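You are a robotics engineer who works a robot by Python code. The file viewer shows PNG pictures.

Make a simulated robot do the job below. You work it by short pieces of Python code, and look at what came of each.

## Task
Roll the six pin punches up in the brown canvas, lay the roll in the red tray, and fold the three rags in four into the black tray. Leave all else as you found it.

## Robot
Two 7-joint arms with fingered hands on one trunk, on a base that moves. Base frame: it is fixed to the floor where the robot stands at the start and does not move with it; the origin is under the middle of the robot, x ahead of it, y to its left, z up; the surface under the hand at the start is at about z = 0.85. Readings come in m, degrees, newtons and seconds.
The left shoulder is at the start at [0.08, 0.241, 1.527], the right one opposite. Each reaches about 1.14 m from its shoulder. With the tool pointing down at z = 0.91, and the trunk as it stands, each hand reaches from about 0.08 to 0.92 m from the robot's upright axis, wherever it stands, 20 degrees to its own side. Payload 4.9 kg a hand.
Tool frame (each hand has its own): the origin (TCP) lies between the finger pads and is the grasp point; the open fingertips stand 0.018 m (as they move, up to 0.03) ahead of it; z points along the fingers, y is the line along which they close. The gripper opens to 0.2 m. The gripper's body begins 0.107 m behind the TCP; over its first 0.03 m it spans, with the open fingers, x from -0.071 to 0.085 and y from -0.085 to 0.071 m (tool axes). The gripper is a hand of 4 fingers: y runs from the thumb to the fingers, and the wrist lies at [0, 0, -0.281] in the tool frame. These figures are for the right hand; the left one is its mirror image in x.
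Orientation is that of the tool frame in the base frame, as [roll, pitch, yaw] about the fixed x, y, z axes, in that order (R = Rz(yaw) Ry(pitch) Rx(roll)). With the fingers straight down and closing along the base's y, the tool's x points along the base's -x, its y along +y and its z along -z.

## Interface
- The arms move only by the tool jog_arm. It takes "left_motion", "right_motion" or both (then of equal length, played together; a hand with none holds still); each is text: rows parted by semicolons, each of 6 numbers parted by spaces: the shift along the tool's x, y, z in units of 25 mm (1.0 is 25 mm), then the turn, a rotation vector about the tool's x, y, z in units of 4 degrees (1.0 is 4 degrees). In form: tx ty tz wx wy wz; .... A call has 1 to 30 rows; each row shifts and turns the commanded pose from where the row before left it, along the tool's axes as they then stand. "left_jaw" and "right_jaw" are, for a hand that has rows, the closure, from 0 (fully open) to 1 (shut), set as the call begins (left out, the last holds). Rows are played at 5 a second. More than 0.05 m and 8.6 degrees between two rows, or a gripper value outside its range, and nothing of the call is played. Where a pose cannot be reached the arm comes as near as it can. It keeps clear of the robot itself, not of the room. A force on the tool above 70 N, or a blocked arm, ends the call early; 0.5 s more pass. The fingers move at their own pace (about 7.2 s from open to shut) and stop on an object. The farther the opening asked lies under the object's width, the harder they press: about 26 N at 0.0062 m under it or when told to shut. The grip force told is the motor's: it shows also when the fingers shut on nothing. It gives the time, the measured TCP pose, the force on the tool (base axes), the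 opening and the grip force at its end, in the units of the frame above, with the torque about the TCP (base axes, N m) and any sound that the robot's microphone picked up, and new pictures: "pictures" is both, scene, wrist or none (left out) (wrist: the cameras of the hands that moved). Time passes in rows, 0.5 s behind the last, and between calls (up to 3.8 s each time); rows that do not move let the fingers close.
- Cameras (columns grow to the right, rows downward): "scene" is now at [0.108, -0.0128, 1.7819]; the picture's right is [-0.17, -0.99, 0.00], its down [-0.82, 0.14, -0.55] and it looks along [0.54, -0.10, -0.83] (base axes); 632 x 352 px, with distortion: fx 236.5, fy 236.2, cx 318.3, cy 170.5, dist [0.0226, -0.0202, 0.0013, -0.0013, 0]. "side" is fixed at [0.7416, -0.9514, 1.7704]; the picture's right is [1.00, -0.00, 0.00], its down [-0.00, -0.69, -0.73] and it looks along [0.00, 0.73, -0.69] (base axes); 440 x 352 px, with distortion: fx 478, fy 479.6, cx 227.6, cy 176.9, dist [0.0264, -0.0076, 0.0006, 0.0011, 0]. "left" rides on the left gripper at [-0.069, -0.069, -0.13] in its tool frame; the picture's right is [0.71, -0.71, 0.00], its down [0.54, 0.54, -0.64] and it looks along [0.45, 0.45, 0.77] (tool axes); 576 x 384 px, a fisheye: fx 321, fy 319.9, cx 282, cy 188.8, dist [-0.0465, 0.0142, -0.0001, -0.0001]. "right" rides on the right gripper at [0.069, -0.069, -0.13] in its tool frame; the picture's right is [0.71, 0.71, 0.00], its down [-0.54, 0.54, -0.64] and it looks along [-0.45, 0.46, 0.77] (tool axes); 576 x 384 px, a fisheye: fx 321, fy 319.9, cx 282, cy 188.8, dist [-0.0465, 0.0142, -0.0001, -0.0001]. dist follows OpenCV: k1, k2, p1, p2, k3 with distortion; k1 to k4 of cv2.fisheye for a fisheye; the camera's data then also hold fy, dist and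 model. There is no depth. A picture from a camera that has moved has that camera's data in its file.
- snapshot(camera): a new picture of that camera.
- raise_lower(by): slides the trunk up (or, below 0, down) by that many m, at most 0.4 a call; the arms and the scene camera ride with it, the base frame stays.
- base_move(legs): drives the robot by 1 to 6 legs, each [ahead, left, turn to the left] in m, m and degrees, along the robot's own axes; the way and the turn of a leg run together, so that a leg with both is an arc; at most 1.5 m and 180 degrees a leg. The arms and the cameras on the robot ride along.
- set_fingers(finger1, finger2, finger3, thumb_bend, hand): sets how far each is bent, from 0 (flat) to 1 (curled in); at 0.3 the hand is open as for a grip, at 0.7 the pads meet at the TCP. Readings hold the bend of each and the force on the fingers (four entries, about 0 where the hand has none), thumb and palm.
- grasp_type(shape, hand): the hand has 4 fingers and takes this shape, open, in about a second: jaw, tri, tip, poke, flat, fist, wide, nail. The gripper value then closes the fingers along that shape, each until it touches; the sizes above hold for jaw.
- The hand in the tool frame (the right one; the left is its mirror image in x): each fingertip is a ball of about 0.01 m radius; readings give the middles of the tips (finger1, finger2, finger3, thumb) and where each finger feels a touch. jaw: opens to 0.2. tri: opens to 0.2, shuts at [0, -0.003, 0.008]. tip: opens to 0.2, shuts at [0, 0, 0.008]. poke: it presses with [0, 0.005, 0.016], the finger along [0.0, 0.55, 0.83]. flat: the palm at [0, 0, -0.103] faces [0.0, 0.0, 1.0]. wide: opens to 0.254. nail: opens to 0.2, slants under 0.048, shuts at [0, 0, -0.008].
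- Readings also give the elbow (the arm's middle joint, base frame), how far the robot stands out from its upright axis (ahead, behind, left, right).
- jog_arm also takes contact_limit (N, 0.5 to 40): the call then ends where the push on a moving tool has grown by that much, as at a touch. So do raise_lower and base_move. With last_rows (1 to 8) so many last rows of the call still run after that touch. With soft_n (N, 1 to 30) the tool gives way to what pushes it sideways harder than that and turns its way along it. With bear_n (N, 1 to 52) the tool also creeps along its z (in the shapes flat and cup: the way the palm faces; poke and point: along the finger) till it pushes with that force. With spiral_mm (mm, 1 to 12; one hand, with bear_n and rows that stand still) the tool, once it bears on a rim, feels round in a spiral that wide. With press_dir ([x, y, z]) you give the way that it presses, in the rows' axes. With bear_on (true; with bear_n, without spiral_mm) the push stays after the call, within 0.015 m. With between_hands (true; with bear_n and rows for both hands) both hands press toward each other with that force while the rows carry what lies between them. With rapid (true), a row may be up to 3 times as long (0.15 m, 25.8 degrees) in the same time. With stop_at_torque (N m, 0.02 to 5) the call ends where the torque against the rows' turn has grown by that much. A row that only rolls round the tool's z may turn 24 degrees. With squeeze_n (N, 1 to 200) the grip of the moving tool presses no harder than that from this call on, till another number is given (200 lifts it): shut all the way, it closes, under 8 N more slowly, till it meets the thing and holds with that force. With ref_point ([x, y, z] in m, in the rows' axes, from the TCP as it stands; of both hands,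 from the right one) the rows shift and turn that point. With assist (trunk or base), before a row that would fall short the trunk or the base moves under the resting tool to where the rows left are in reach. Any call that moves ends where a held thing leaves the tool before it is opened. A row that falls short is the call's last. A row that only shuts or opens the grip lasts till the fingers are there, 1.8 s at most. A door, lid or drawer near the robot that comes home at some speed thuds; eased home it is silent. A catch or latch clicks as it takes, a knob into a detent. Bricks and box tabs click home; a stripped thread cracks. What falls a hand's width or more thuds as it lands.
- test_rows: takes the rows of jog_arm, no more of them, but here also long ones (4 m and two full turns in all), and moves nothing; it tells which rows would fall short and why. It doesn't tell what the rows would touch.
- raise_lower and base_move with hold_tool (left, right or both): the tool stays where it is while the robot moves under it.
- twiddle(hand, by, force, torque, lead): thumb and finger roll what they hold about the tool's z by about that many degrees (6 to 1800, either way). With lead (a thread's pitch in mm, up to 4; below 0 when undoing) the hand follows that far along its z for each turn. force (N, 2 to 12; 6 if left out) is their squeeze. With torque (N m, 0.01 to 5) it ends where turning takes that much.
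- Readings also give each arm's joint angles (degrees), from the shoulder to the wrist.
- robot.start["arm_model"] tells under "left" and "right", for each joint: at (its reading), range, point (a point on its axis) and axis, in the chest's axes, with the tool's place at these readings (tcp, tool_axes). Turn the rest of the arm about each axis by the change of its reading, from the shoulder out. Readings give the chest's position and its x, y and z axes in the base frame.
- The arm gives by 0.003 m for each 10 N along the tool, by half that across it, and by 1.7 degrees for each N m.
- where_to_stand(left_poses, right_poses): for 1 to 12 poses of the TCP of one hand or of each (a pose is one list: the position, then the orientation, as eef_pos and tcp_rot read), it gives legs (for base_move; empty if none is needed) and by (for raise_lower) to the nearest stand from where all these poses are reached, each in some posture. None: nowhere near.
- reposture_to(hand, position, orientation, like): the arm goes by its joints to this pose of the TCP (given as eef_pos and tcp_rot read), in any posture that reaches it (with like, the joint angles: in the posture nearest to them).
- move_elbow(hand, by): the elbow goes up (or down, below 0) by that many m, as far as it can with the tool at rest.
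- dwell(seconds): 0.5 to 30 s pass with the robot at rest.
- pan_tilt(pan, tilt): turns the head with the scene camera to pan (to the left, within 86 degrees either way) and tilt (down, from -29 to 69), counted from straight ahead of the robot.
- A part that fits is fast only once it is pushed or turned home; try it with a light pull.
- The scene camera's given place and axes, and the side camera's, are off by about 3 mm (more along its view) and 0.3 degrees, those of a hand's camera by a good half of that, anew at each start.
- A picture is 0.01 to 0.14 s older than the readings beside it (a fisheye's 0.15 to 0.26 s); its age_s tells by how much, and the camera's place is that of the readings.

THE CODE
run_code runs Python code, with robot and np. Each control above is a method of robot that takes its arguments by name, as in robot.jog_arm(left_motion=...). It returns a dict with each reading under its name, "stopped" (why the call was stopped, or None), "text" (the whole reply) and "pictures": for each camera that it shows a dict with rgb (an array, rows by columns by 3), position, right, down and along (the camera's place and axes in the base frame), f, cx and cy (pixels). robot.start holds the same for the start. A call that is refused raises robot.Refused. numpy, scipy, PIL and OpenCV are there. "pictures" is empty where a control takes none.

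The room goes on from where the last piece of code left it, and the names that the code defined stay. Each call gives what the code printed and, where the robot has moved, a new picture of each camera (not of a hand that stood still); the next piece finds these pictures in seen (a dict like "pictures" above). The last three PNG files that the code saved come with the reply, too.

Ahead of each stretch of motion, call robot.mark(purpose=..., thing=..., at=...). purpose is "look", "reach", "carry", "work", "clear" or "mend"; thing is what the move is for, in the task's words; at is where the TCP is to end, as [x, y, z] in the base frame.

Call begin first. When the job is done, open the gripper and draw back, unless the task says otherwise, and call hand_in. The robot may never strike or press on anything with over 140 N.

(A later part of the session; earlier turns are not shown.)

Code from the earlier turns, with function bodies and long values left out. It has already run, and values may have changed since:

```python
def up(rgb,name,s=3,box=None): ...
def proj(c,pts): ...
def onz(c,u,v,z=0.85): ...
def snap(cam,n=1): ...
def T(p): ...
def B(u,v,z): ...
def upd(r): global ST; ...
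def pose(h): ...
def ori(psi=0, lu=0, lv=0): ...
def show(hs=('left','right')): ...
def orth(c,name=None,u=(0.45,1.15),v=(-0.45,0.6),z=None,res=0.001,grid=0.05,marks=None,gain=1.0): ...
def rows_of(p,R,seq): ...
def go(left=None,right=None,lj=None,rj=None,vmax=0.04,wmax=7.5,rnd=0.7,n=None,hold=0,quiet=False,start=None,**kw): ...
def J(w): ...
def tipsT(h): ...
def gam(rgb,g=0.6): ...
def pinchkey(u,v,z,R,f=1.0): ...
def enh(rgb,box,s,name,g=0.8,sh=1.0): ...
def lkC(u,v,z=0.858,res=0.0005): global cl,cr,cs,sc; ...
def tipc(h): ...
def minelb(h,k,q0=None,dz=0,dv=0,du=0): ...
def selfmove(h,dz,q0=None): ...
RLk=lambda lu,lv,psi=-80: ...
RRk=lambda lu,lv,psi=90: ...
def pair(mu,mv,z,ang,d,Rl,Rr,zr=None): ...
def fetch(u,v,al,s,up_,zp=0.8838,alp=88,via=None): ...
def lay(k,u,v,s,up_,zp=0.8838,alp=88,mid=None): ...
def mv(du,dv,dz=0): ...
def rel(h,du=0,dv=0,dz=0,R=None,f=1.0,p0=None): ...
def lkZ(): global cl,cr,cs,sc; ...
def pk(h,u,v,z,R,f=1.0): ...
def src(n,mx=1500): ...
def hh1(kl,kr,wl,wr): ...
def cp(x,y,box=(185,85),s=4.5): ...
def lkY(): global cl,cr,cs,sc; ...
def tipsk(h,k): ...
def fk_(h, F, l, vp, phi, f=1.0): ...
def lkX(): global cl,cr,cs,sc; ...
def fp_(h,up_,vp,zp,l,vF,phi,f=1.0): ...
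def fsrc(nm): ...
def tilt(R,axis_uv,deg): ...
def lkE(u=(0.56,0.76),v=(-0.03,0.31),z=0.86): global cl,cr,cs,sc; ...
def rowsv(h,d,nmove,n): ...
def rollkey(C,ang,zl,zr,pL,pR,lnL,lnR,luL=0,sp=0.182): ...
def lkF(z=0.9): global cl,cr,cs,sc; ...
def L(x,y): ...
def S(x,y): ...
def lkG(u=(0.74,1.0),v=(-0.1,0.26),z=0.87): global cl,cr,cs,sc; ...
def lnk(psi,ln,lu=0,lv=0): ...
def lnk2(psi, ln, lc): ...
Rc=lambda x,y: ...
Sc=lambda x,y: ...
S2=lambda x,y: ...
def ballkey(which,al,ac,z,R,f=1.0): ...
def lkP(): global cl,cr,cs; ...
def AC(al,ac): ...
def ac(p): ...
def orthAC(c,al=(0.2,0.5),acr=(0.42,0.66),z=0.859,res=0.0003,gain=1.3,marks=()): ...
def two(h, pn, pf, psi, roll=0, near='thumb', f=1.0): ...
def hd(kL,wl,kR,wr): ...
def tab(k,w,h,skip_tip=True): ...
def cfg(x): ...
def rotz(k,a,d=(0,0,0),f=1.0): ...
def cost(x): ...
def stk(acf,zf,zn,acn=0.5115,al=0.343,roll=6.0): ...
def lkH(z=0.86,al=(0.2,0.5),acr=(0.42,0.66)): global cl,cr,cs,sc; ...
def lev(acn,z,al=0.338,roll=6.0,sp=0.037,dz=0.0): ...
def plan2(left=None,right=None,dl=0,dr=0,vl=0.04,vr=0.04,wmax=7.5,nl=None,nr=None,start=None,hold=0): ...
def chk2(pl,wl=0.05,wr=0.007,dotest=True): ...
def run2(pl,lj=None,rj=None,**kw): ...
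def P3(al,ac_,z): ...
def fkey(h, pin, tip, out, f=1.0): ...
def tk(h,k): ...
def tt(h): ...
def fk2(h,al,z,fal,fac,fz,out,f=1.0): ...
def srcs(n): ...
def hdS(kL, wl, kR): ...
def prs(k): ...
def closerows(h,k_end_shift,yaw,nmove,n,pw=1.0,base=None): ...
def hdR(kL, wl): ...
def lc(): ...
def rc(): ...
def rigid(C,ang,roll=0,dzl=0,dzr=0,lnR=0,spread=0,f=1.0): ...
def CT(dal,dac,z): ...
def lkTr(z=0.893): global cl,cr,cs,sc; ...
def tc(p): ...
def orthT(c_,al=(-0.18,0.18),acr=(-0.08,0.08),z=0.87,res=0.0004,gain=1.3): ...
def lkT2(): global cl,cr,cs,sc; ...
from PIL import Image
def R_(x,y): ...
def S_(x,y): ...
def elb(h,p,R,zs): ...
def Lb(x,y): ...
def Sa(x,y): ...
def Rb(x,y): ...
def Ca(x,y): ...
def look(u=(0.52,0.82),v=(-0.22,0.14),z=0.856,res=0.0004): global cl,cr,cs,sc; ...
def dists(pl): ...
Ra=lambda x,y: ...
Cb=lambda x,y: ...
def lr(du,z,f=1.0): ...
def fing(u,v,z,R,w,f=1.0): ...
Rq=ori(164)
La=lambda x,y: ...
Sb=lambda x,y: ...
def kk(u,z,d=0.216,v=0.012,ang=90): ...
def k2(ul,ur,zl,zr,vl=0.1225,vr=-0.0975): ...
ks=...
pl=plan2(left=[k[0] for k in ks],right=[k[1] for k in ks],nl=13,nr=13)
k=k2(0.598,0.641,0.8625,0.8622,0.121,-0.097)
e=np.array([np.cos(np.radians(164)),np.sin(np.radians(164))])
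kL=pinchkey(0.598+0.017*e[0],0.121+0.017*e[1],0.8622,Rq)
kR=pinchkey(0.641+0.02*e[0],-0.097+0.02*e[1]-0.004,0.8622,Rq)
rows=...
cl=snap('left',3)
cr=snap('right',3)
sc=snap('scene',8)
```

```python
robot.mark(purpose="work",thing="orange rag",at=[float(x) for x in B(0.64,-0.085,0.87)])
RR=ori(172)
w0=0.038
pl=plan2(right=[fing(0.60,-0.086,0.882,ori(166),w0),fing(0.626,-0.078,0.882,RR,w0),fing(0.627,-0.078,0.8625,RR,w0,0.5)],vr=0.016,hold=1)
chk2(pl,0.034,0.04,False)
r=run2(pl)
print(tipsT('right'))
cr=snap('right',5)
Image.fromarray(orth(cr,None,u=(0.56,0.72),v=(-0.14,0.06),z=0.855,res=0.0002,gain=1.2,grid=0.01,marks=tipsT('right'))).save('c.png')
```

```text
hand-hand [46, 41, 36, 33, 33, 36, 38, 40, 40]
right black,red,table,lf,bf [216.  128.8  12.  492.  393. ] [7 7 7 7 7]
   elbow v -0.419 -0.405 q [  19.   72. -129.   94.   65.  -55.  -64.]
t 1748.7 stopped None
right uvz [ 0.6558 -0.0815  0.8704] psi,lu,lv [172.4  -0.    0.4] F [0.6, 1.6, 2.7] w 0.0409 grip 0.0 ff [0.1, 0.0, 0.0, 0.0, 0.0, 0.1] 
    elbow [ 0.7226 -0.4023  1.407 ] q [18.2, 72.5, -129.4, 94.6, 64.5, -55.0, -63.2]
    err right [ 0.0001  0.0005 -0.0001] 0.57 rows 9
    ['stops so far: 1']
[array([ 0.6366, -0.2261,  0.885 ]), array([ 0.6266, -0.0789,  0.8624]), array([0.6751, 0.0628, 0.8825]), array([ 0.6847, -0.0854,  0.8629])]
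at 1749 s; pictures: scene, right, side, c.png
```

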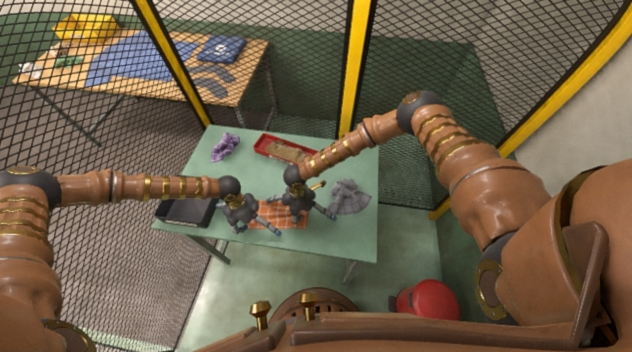

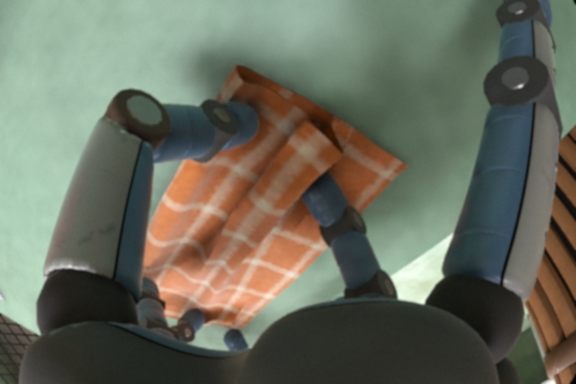

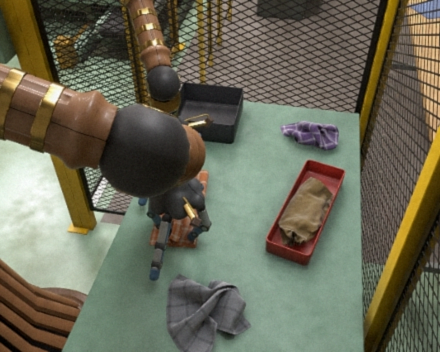

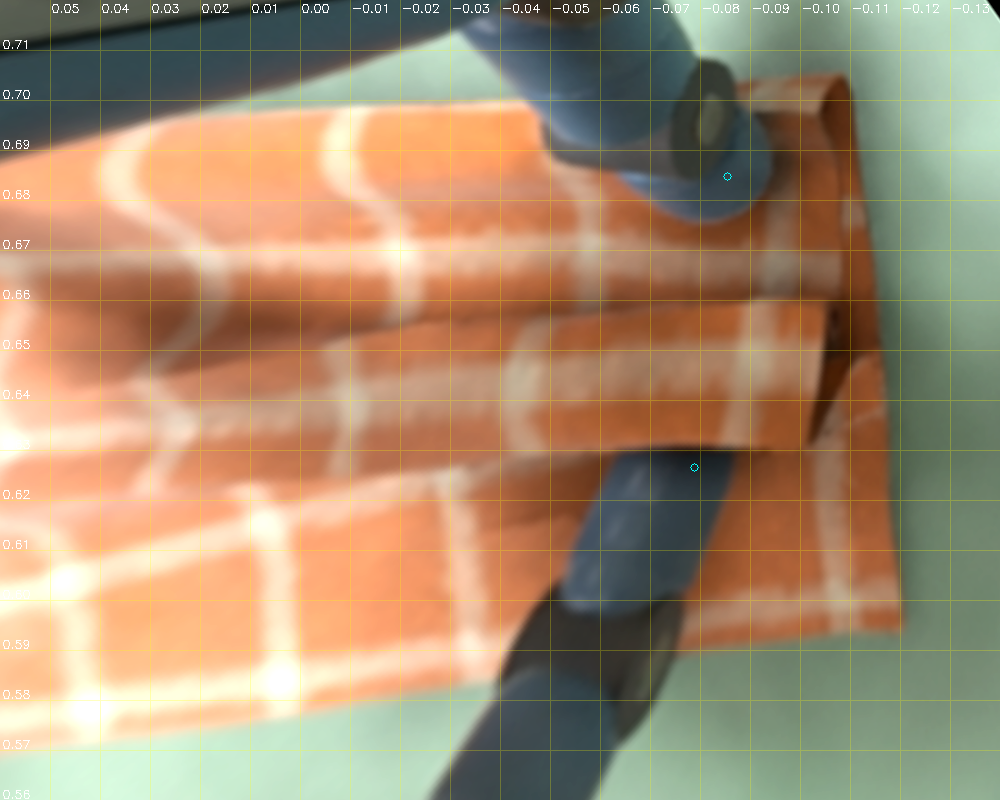

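```python
import time, inspect
look(u=(0.50,0.80),v=(-0.18,0.20))
show(('left','right'))
print(tipsT('right'),tipsT('left'))
```

```text
t 1748.7 stopped None
left uvz [0.5813 0.1259 0.8707] psi,lu,lv [164.   -0.2  -0.2] F [0.2, -2.6, 3.0] w 0.0347 grip 0.0 ff [0.1, 0.0, 0.0, 0.1, 0.1, 0.1] 
    elbow [0.378  0.3807 1.411 ] q [43.9, 73.4, -133.9, 103.4, 57.4, -54.5, -137.0]
right uvz [ 0.6558 -0.0815  0.8704] psi,lu,lv [172.4  -0.    0.4] F [0.6, 1.6, 2.7] w 0.0409 grip 0.0 ff [0.1, 0.0, 0.0, 0.0, 0.0, 0.1] 
    elbow [ 0.7226 -0.4023  1.407 ] q [18.2, 72.5, -129.4, 94.6, 64.5, -55.0, -63.2]
[array([ 0.6366, -0.2261,  0.885 ]), array([ 0.6266, -0.0789,  0.8624]), array([0.6751, 0.0628, 0.8825]), array([ 0.6847, -0.0854,  0.8629])] [array([0.6214, 0.2657, 0.8842]), array([0.5548, 0.133 , 0.8635]), array([ 0.5407, -0.0147,  0.8831]), array([0.6071, 0.1183, 0.862 ])]
at 1749 s; pictures: a.png, b.png, c.png
```

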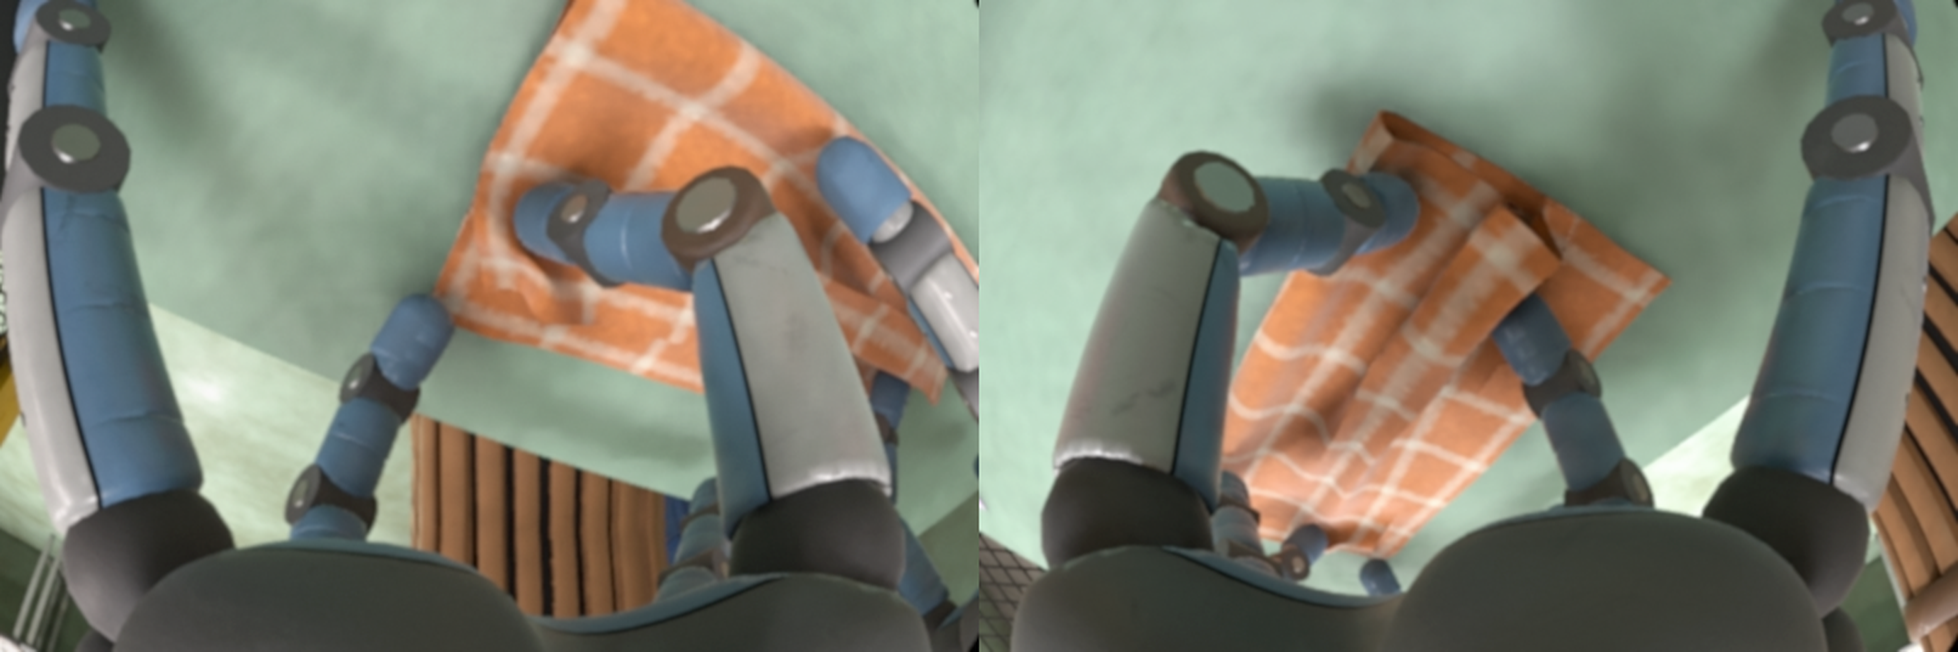

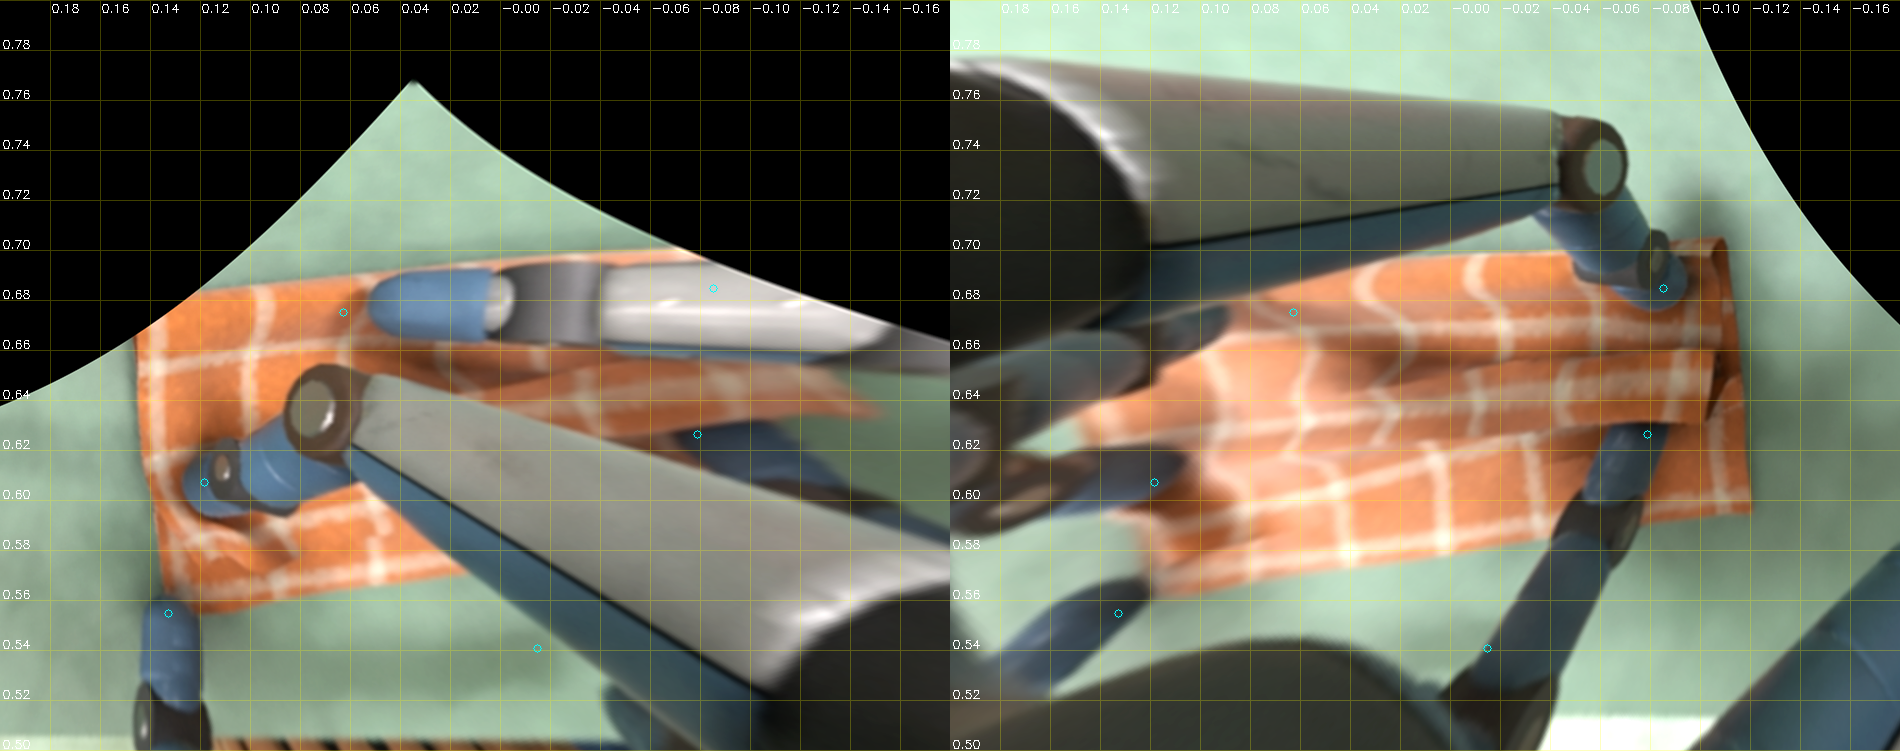

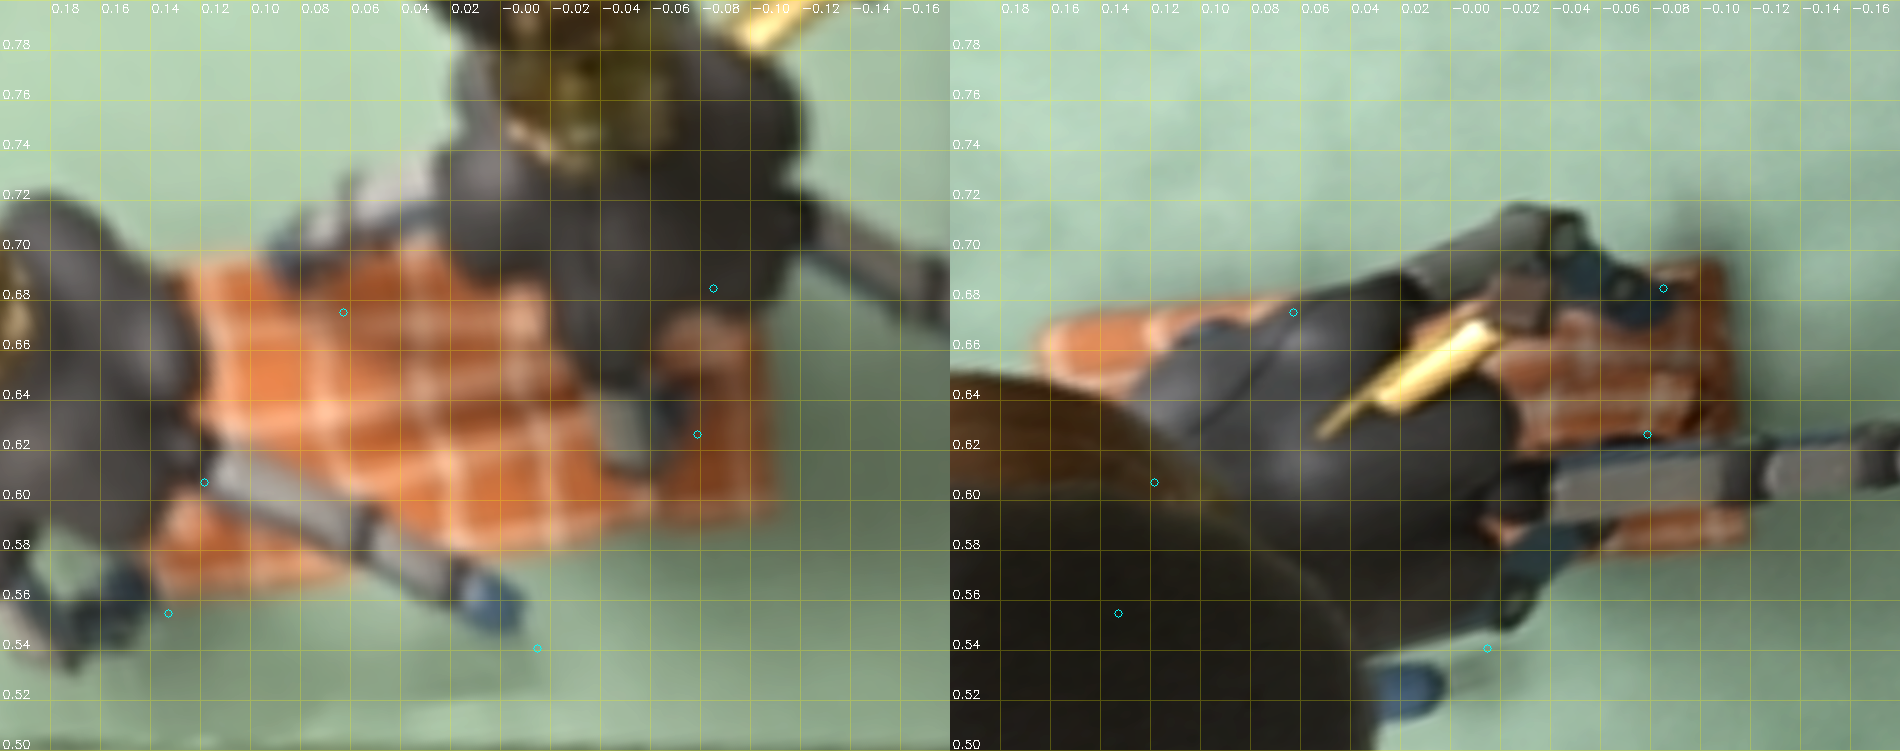

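```python
cr=snap('right',16);cl=snap('left',16)
a=cr['rgb'][50:250,200:430]
up(gam(a,0.8),'a.png',6)
b=cl['rgb'][120:280,400:576]
up(gam(b,0.8),'b.png',6)
```

```text
at 1749 s; pictures: a.png, b.png
```

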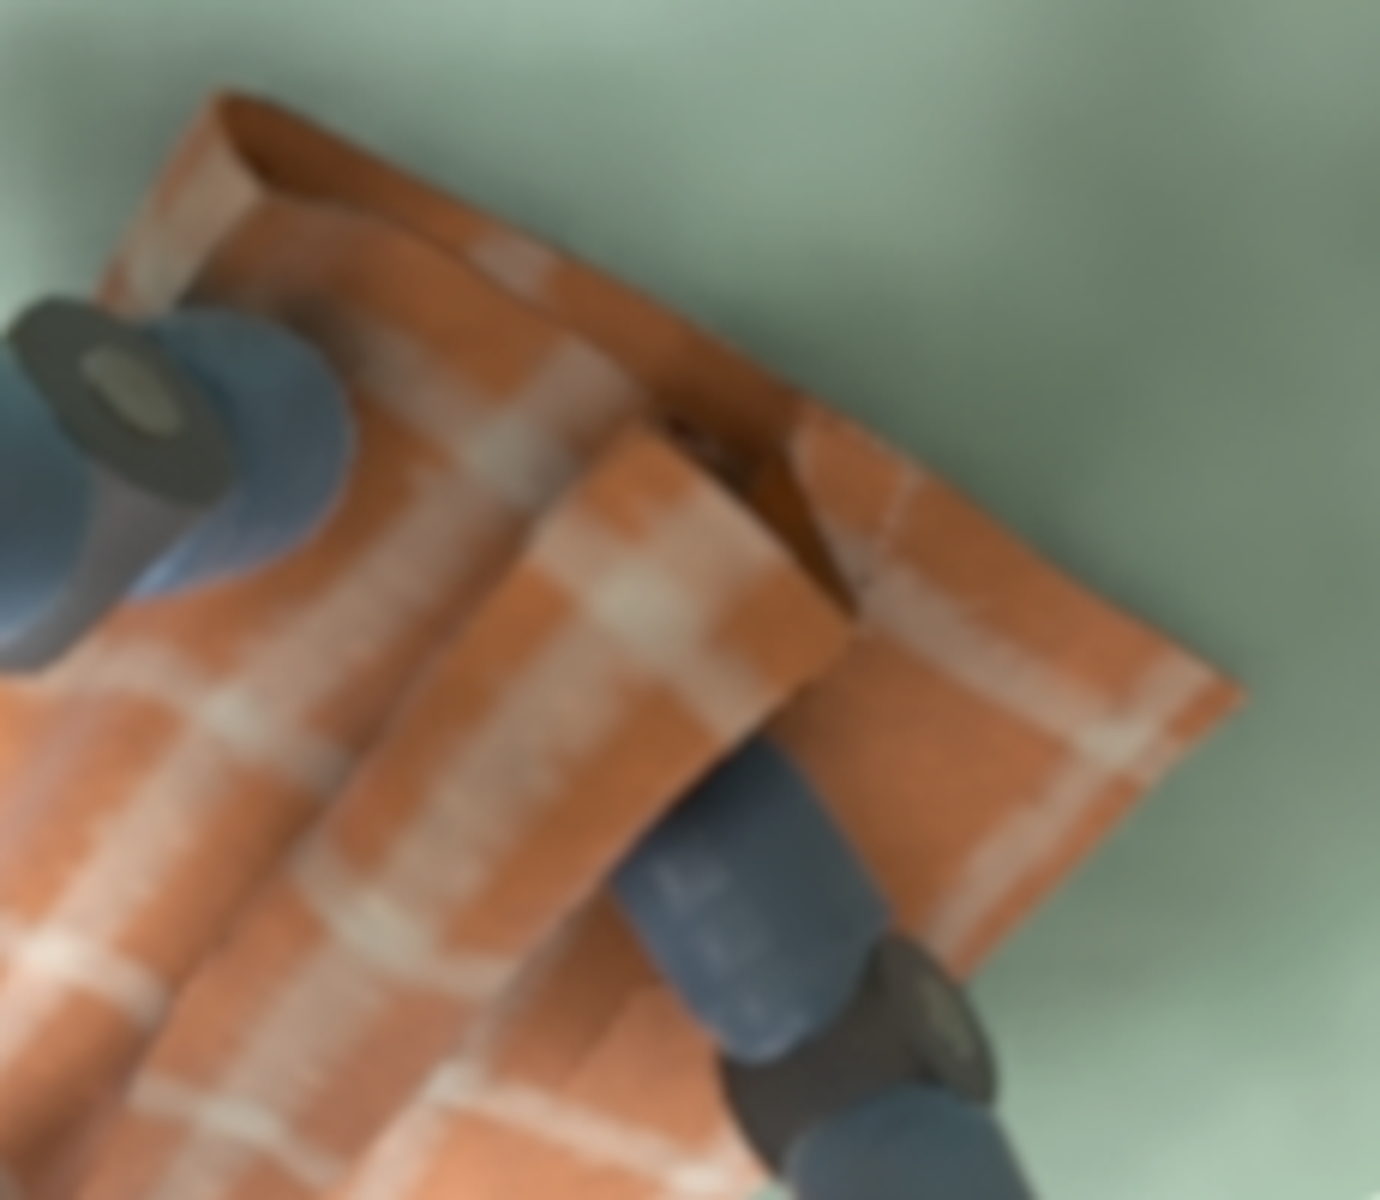

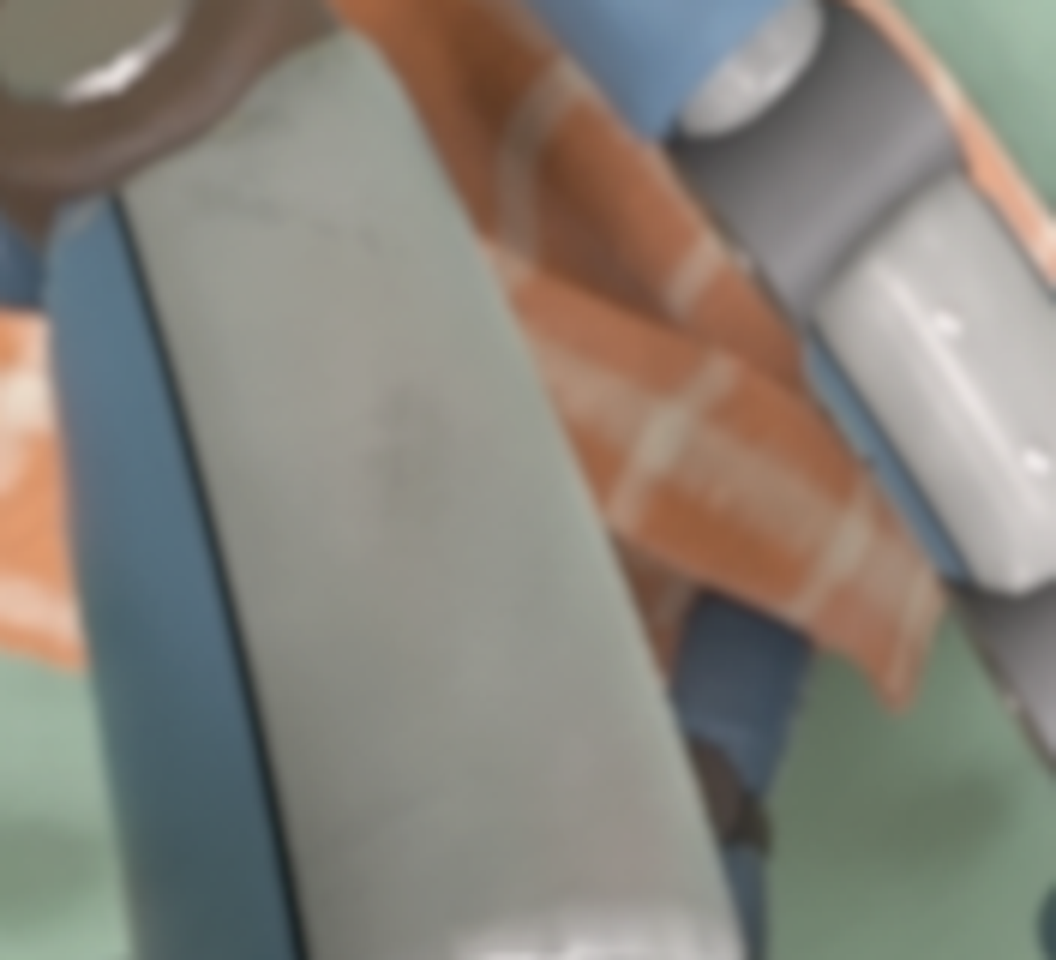

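```python
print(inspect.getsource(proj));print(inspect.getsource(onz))
tp=tipsT('right')[1]
pts=np.array([B(tp[0],tp[1],0.853),B(*tp),B(tp[0]+0.005,tp[1],0.853),B(tp[0]-0.005,tp[1],0.853)])
px=proj(cr,pts);print((px-[200,50])*6)
for p in [(915,480),(870,570),(640,990),(560,1080),(795,450),(1245,695)]:
    print(p,T(onz(cr,(p[0]/6+200,p[1]/6+50),0.854)))
```

```text
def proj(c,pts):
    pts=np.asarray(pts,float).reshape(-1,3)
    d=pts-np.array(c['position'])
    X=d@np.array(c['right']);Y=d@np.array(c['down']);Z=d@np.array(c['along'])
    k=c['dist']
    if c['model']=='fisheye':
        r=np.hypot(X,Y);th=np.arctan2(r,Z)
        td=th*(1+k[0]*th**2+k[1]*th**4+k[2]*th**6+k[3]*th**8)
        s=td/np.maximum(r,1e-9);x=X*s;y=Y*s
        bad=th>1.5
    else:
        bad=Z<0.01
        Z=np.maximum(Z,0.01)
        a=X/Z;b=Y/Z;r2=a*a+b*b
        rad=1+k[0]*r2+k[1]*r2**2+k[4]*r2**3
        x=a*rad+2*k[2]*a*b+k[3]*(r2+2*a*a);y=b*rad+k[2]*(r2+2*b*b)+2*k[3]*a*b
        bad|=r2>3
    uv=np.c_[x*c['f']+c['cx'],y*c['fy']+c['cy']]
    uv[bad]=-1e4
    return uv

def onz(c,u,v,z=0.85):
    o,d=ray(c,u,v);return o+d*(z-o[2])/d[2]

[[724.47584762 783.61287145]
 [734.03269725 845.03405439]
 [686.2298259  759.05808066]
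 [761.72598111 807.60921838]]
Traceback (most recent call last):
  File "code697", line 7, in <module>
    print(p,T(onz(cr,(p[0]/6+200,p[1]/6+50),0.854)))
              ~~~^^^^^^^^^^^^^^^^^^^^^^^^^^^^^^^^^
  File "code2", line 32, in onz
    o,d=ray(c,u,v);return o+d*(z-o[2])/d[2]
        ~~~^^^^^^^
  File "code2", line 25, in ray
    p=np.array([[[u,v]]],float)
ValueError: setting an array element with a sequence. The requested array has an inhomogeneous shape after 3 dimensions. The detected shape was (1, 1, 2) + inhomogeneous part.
at 1749 s; pictures: none, as the robot has not moved
```

```python
p,R=pose('right');y=R.apply([0,1,0])
tgt=p+y*0.018
robot.mark(purpose='work',thing='orange rag',at=[float(x) for x in tgt])
r=go(right=[(tgt,R,1.0)],rj=J(0.077),n=7,hold=2,bear_n=3.5)
print(tipsT('right'))
look(u=(0.50,0.80),v=(-0.18,0.20))
```

```text
t 1751.0 stopped None
right uvz [ 0.6389 -0.0792  0.8686] psi,lu,lv [172.4   0.1   0.4] F [2.4, 0.1, 5.4] w 0.0921 grip 0.1 ff [0.0, 0.1, 0.0, 0.0, 0.0, 0.0] 
    elbow [ 0.7201 -0.3997  1.401 ] q [17.7, 71.7, -129.4, 95.9, 62.9, -55.8, -60.9]
    err right [ 0.0009 -0.0001 -0.0018] 0.1 rows 9
    ["right joints allow a turn about the tool's z of: [290.0, -120.0]", 'stops so far: 1']
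[array([ 0.6197, -0.2238,  0.8832]), array([ 0.591 , -0.0735,  0.8622]), array([0.6583, 0.0655, 0.8808]), array([ 0.6934, -0.0869,  0.8628])]
at 1751 s; pictures: scene, right, side, a.png, b.png, c.png
```

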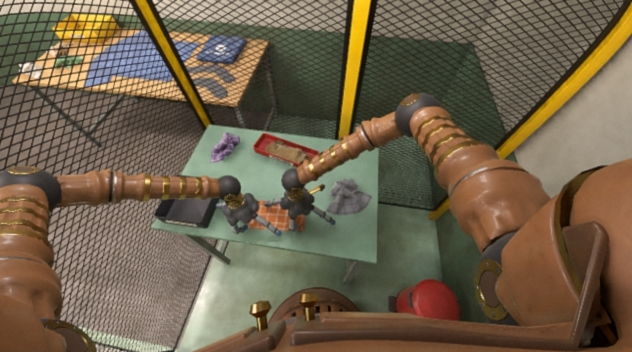

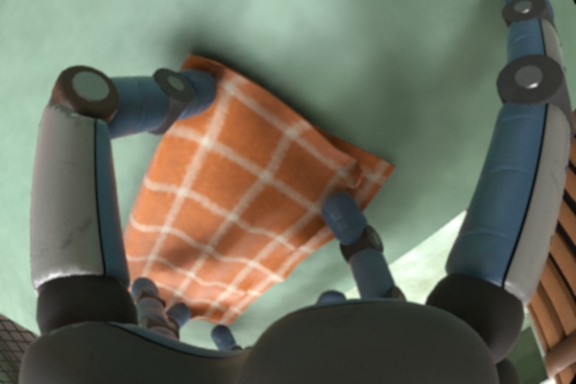

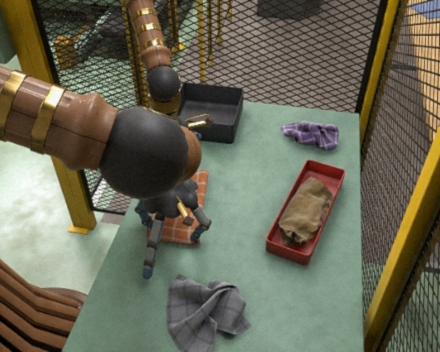

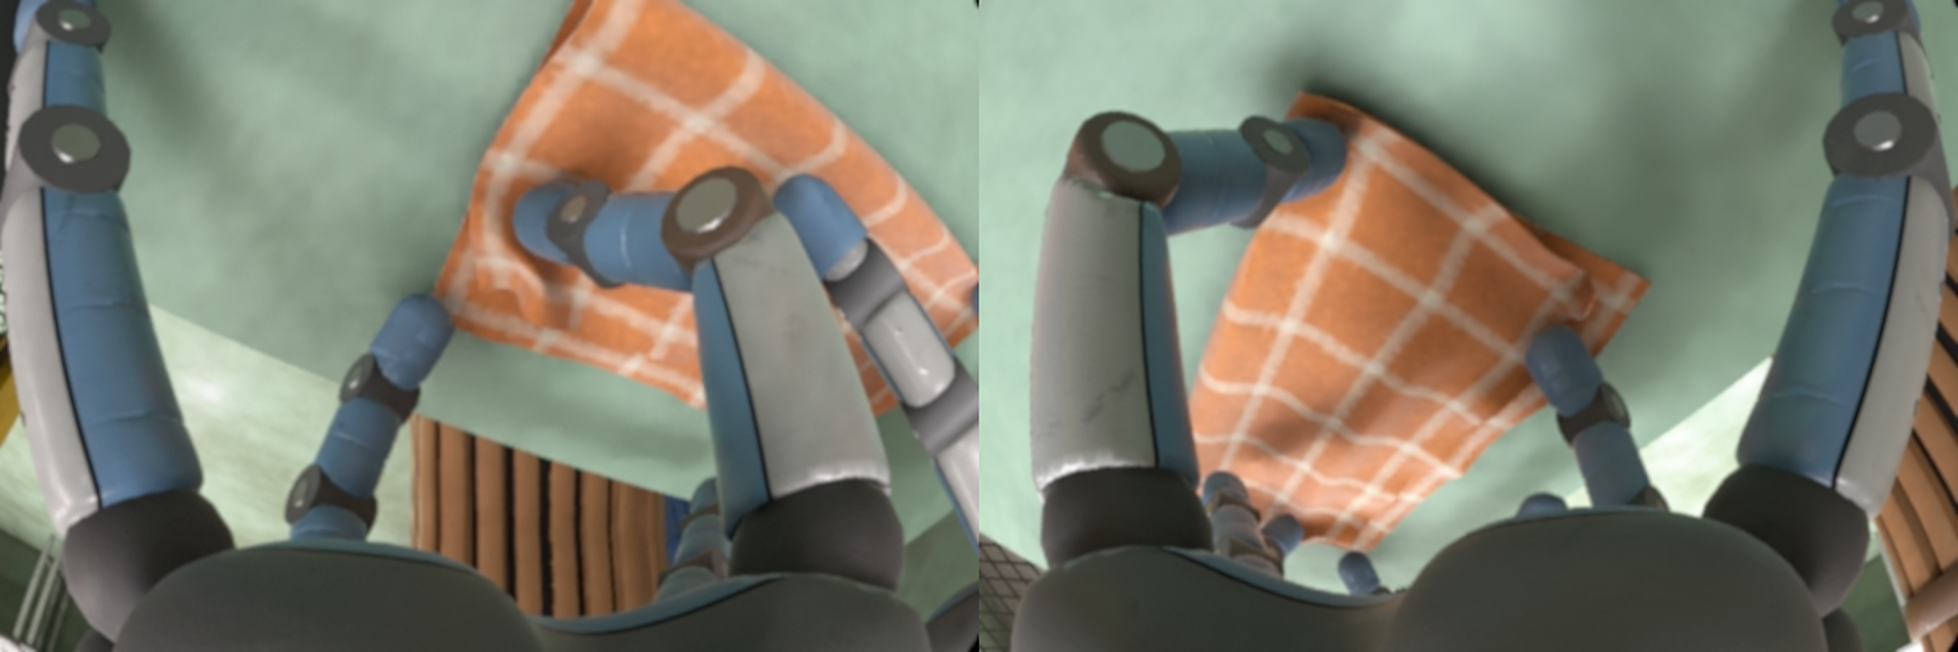

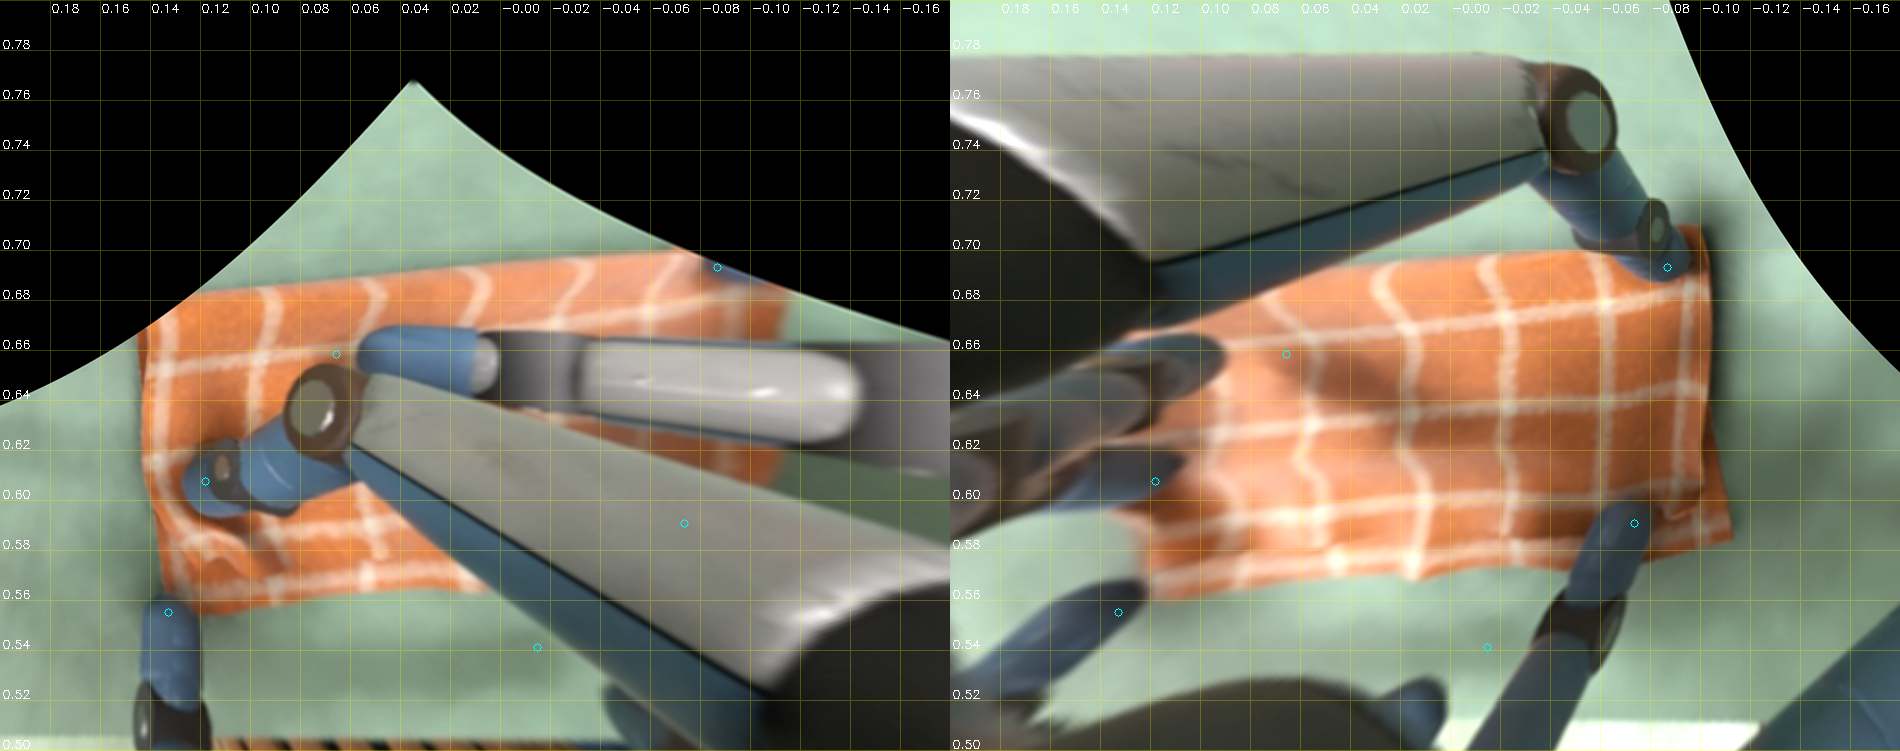

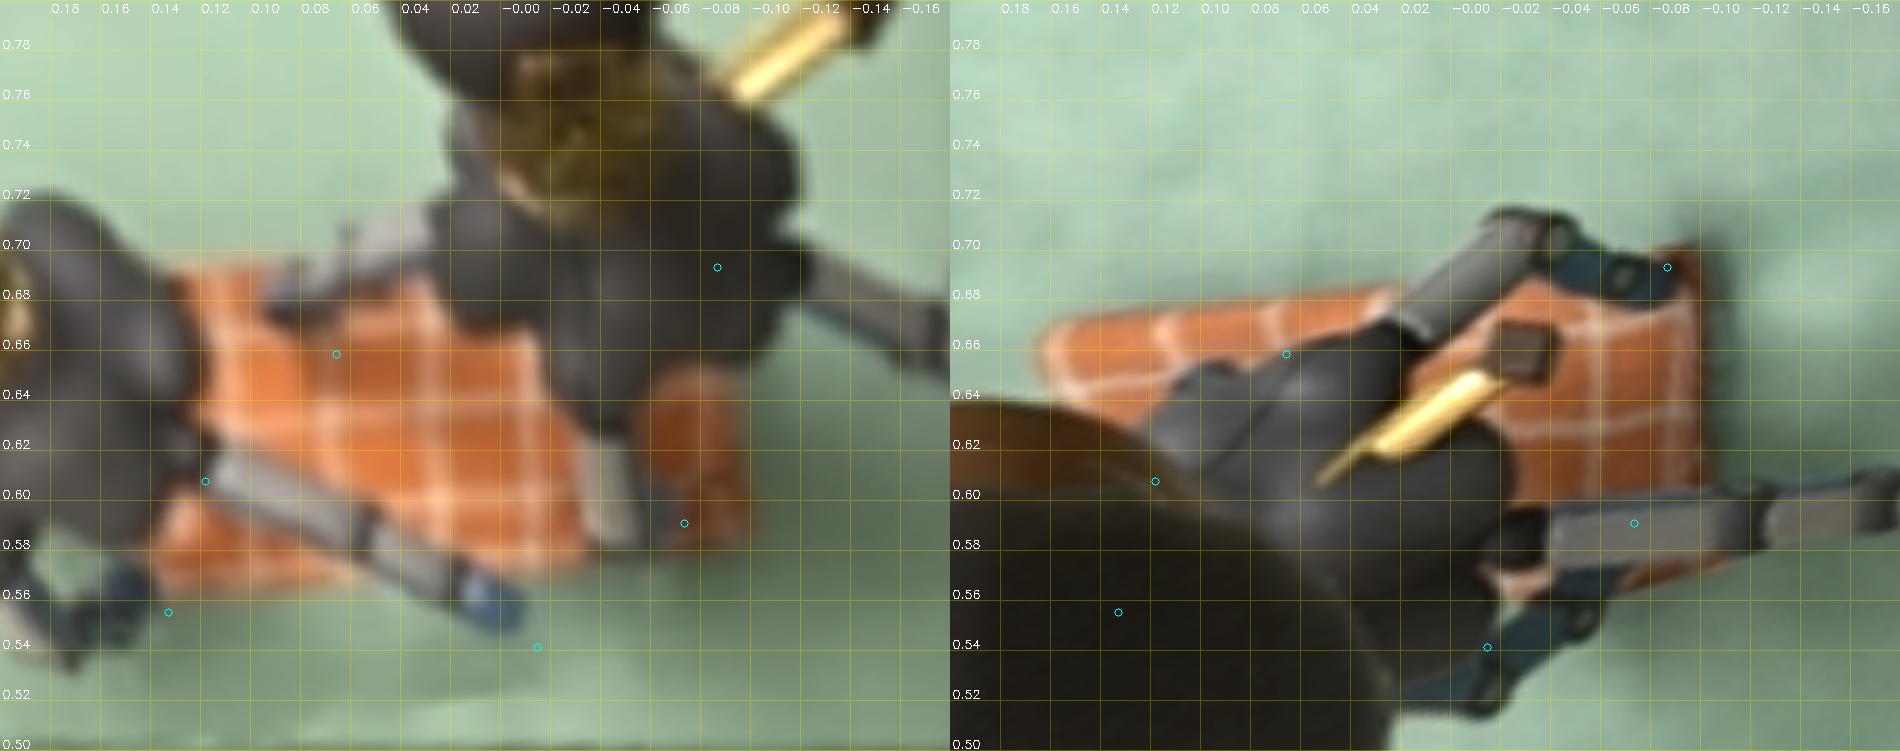

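```python
cl=snap('left',16);cr=snap('right',16)
up(gam(cl['rgb'][70:250,235:445],0.85),'a.png',7)
up(gam(cr['rgb'][220:340,110:290],0.85),'b.png',8)
```

```text
at 1751 s; pictures: a.png, b.png
```

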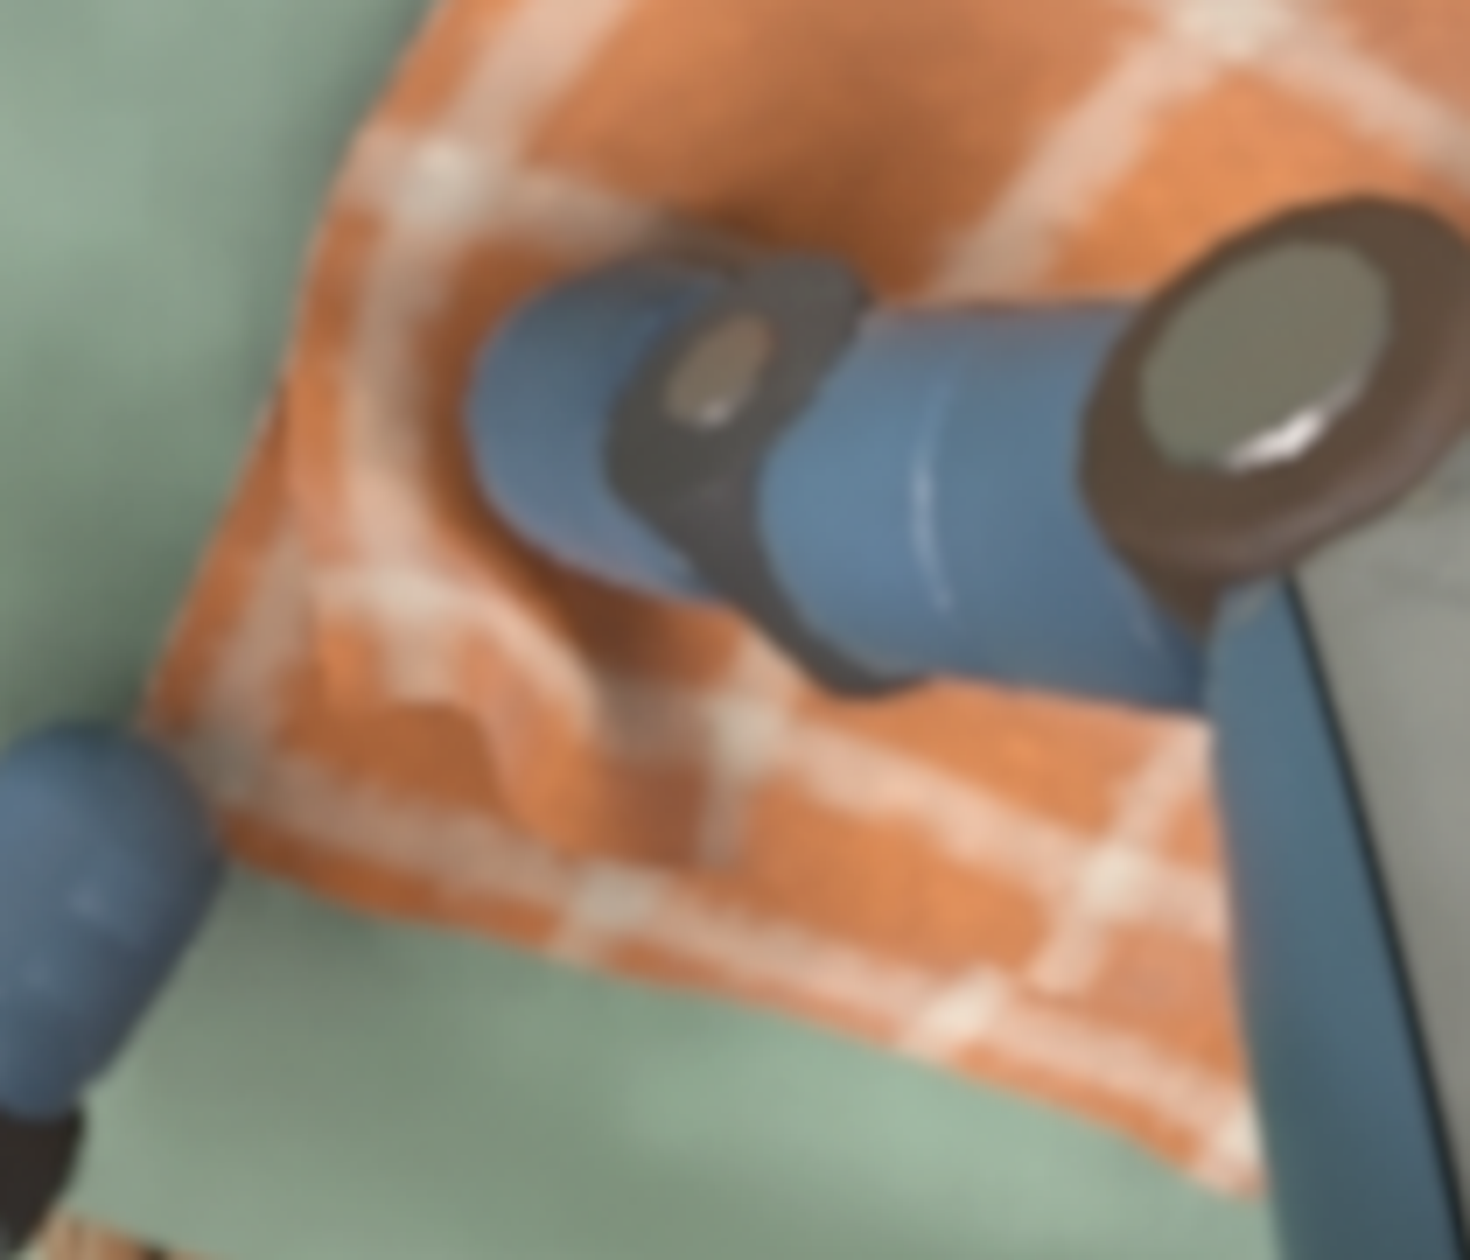

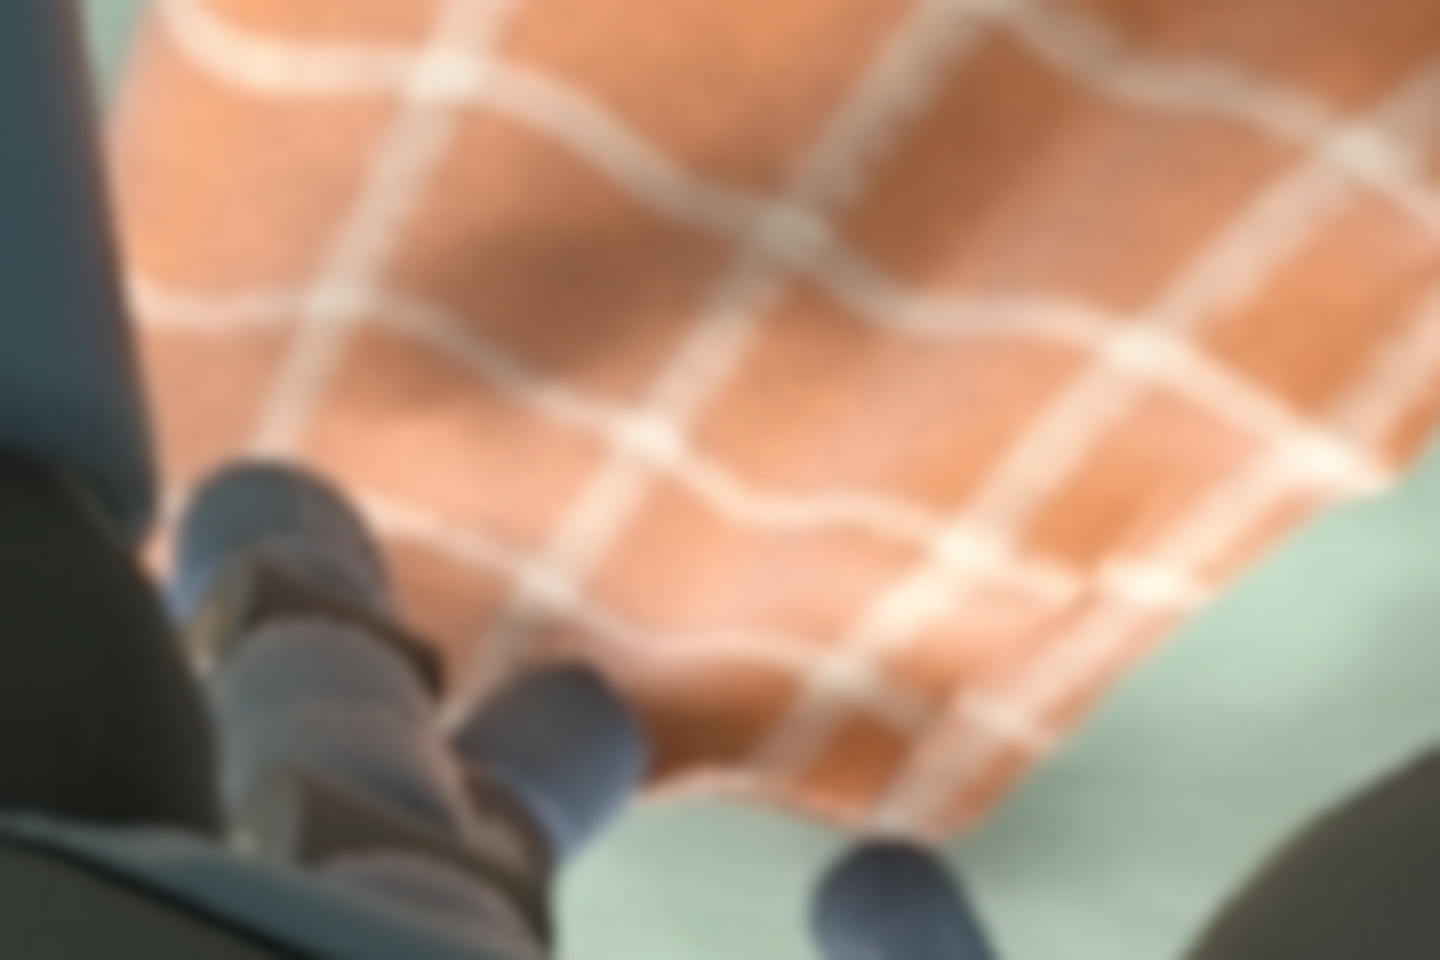

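```python
cs=snap('side',16);sc=snap('scene',20)
Image.fromarray(np.hstack([orth(c,None,u=(0.62,0.96),v=(-0.44,-0.10),z=0.858,res=0.0004,gain=1.5,grid=0.02) for c in (sc,cs)])).save('c.png')
up(gam(cs['rgb'][255:352,150:270],0.7),'a.png',10)
Image.fromarray(np.hstack([orth(c,None,u=(0.8,1.1),v=(0.24,0.54),z=0.865,res=0.0004,gain=1.3,grid=0.02) for c in (sc,cs)])).save('b.png')
```

```text
at 1751 s; pictures: c.png, a.png, b.png
```

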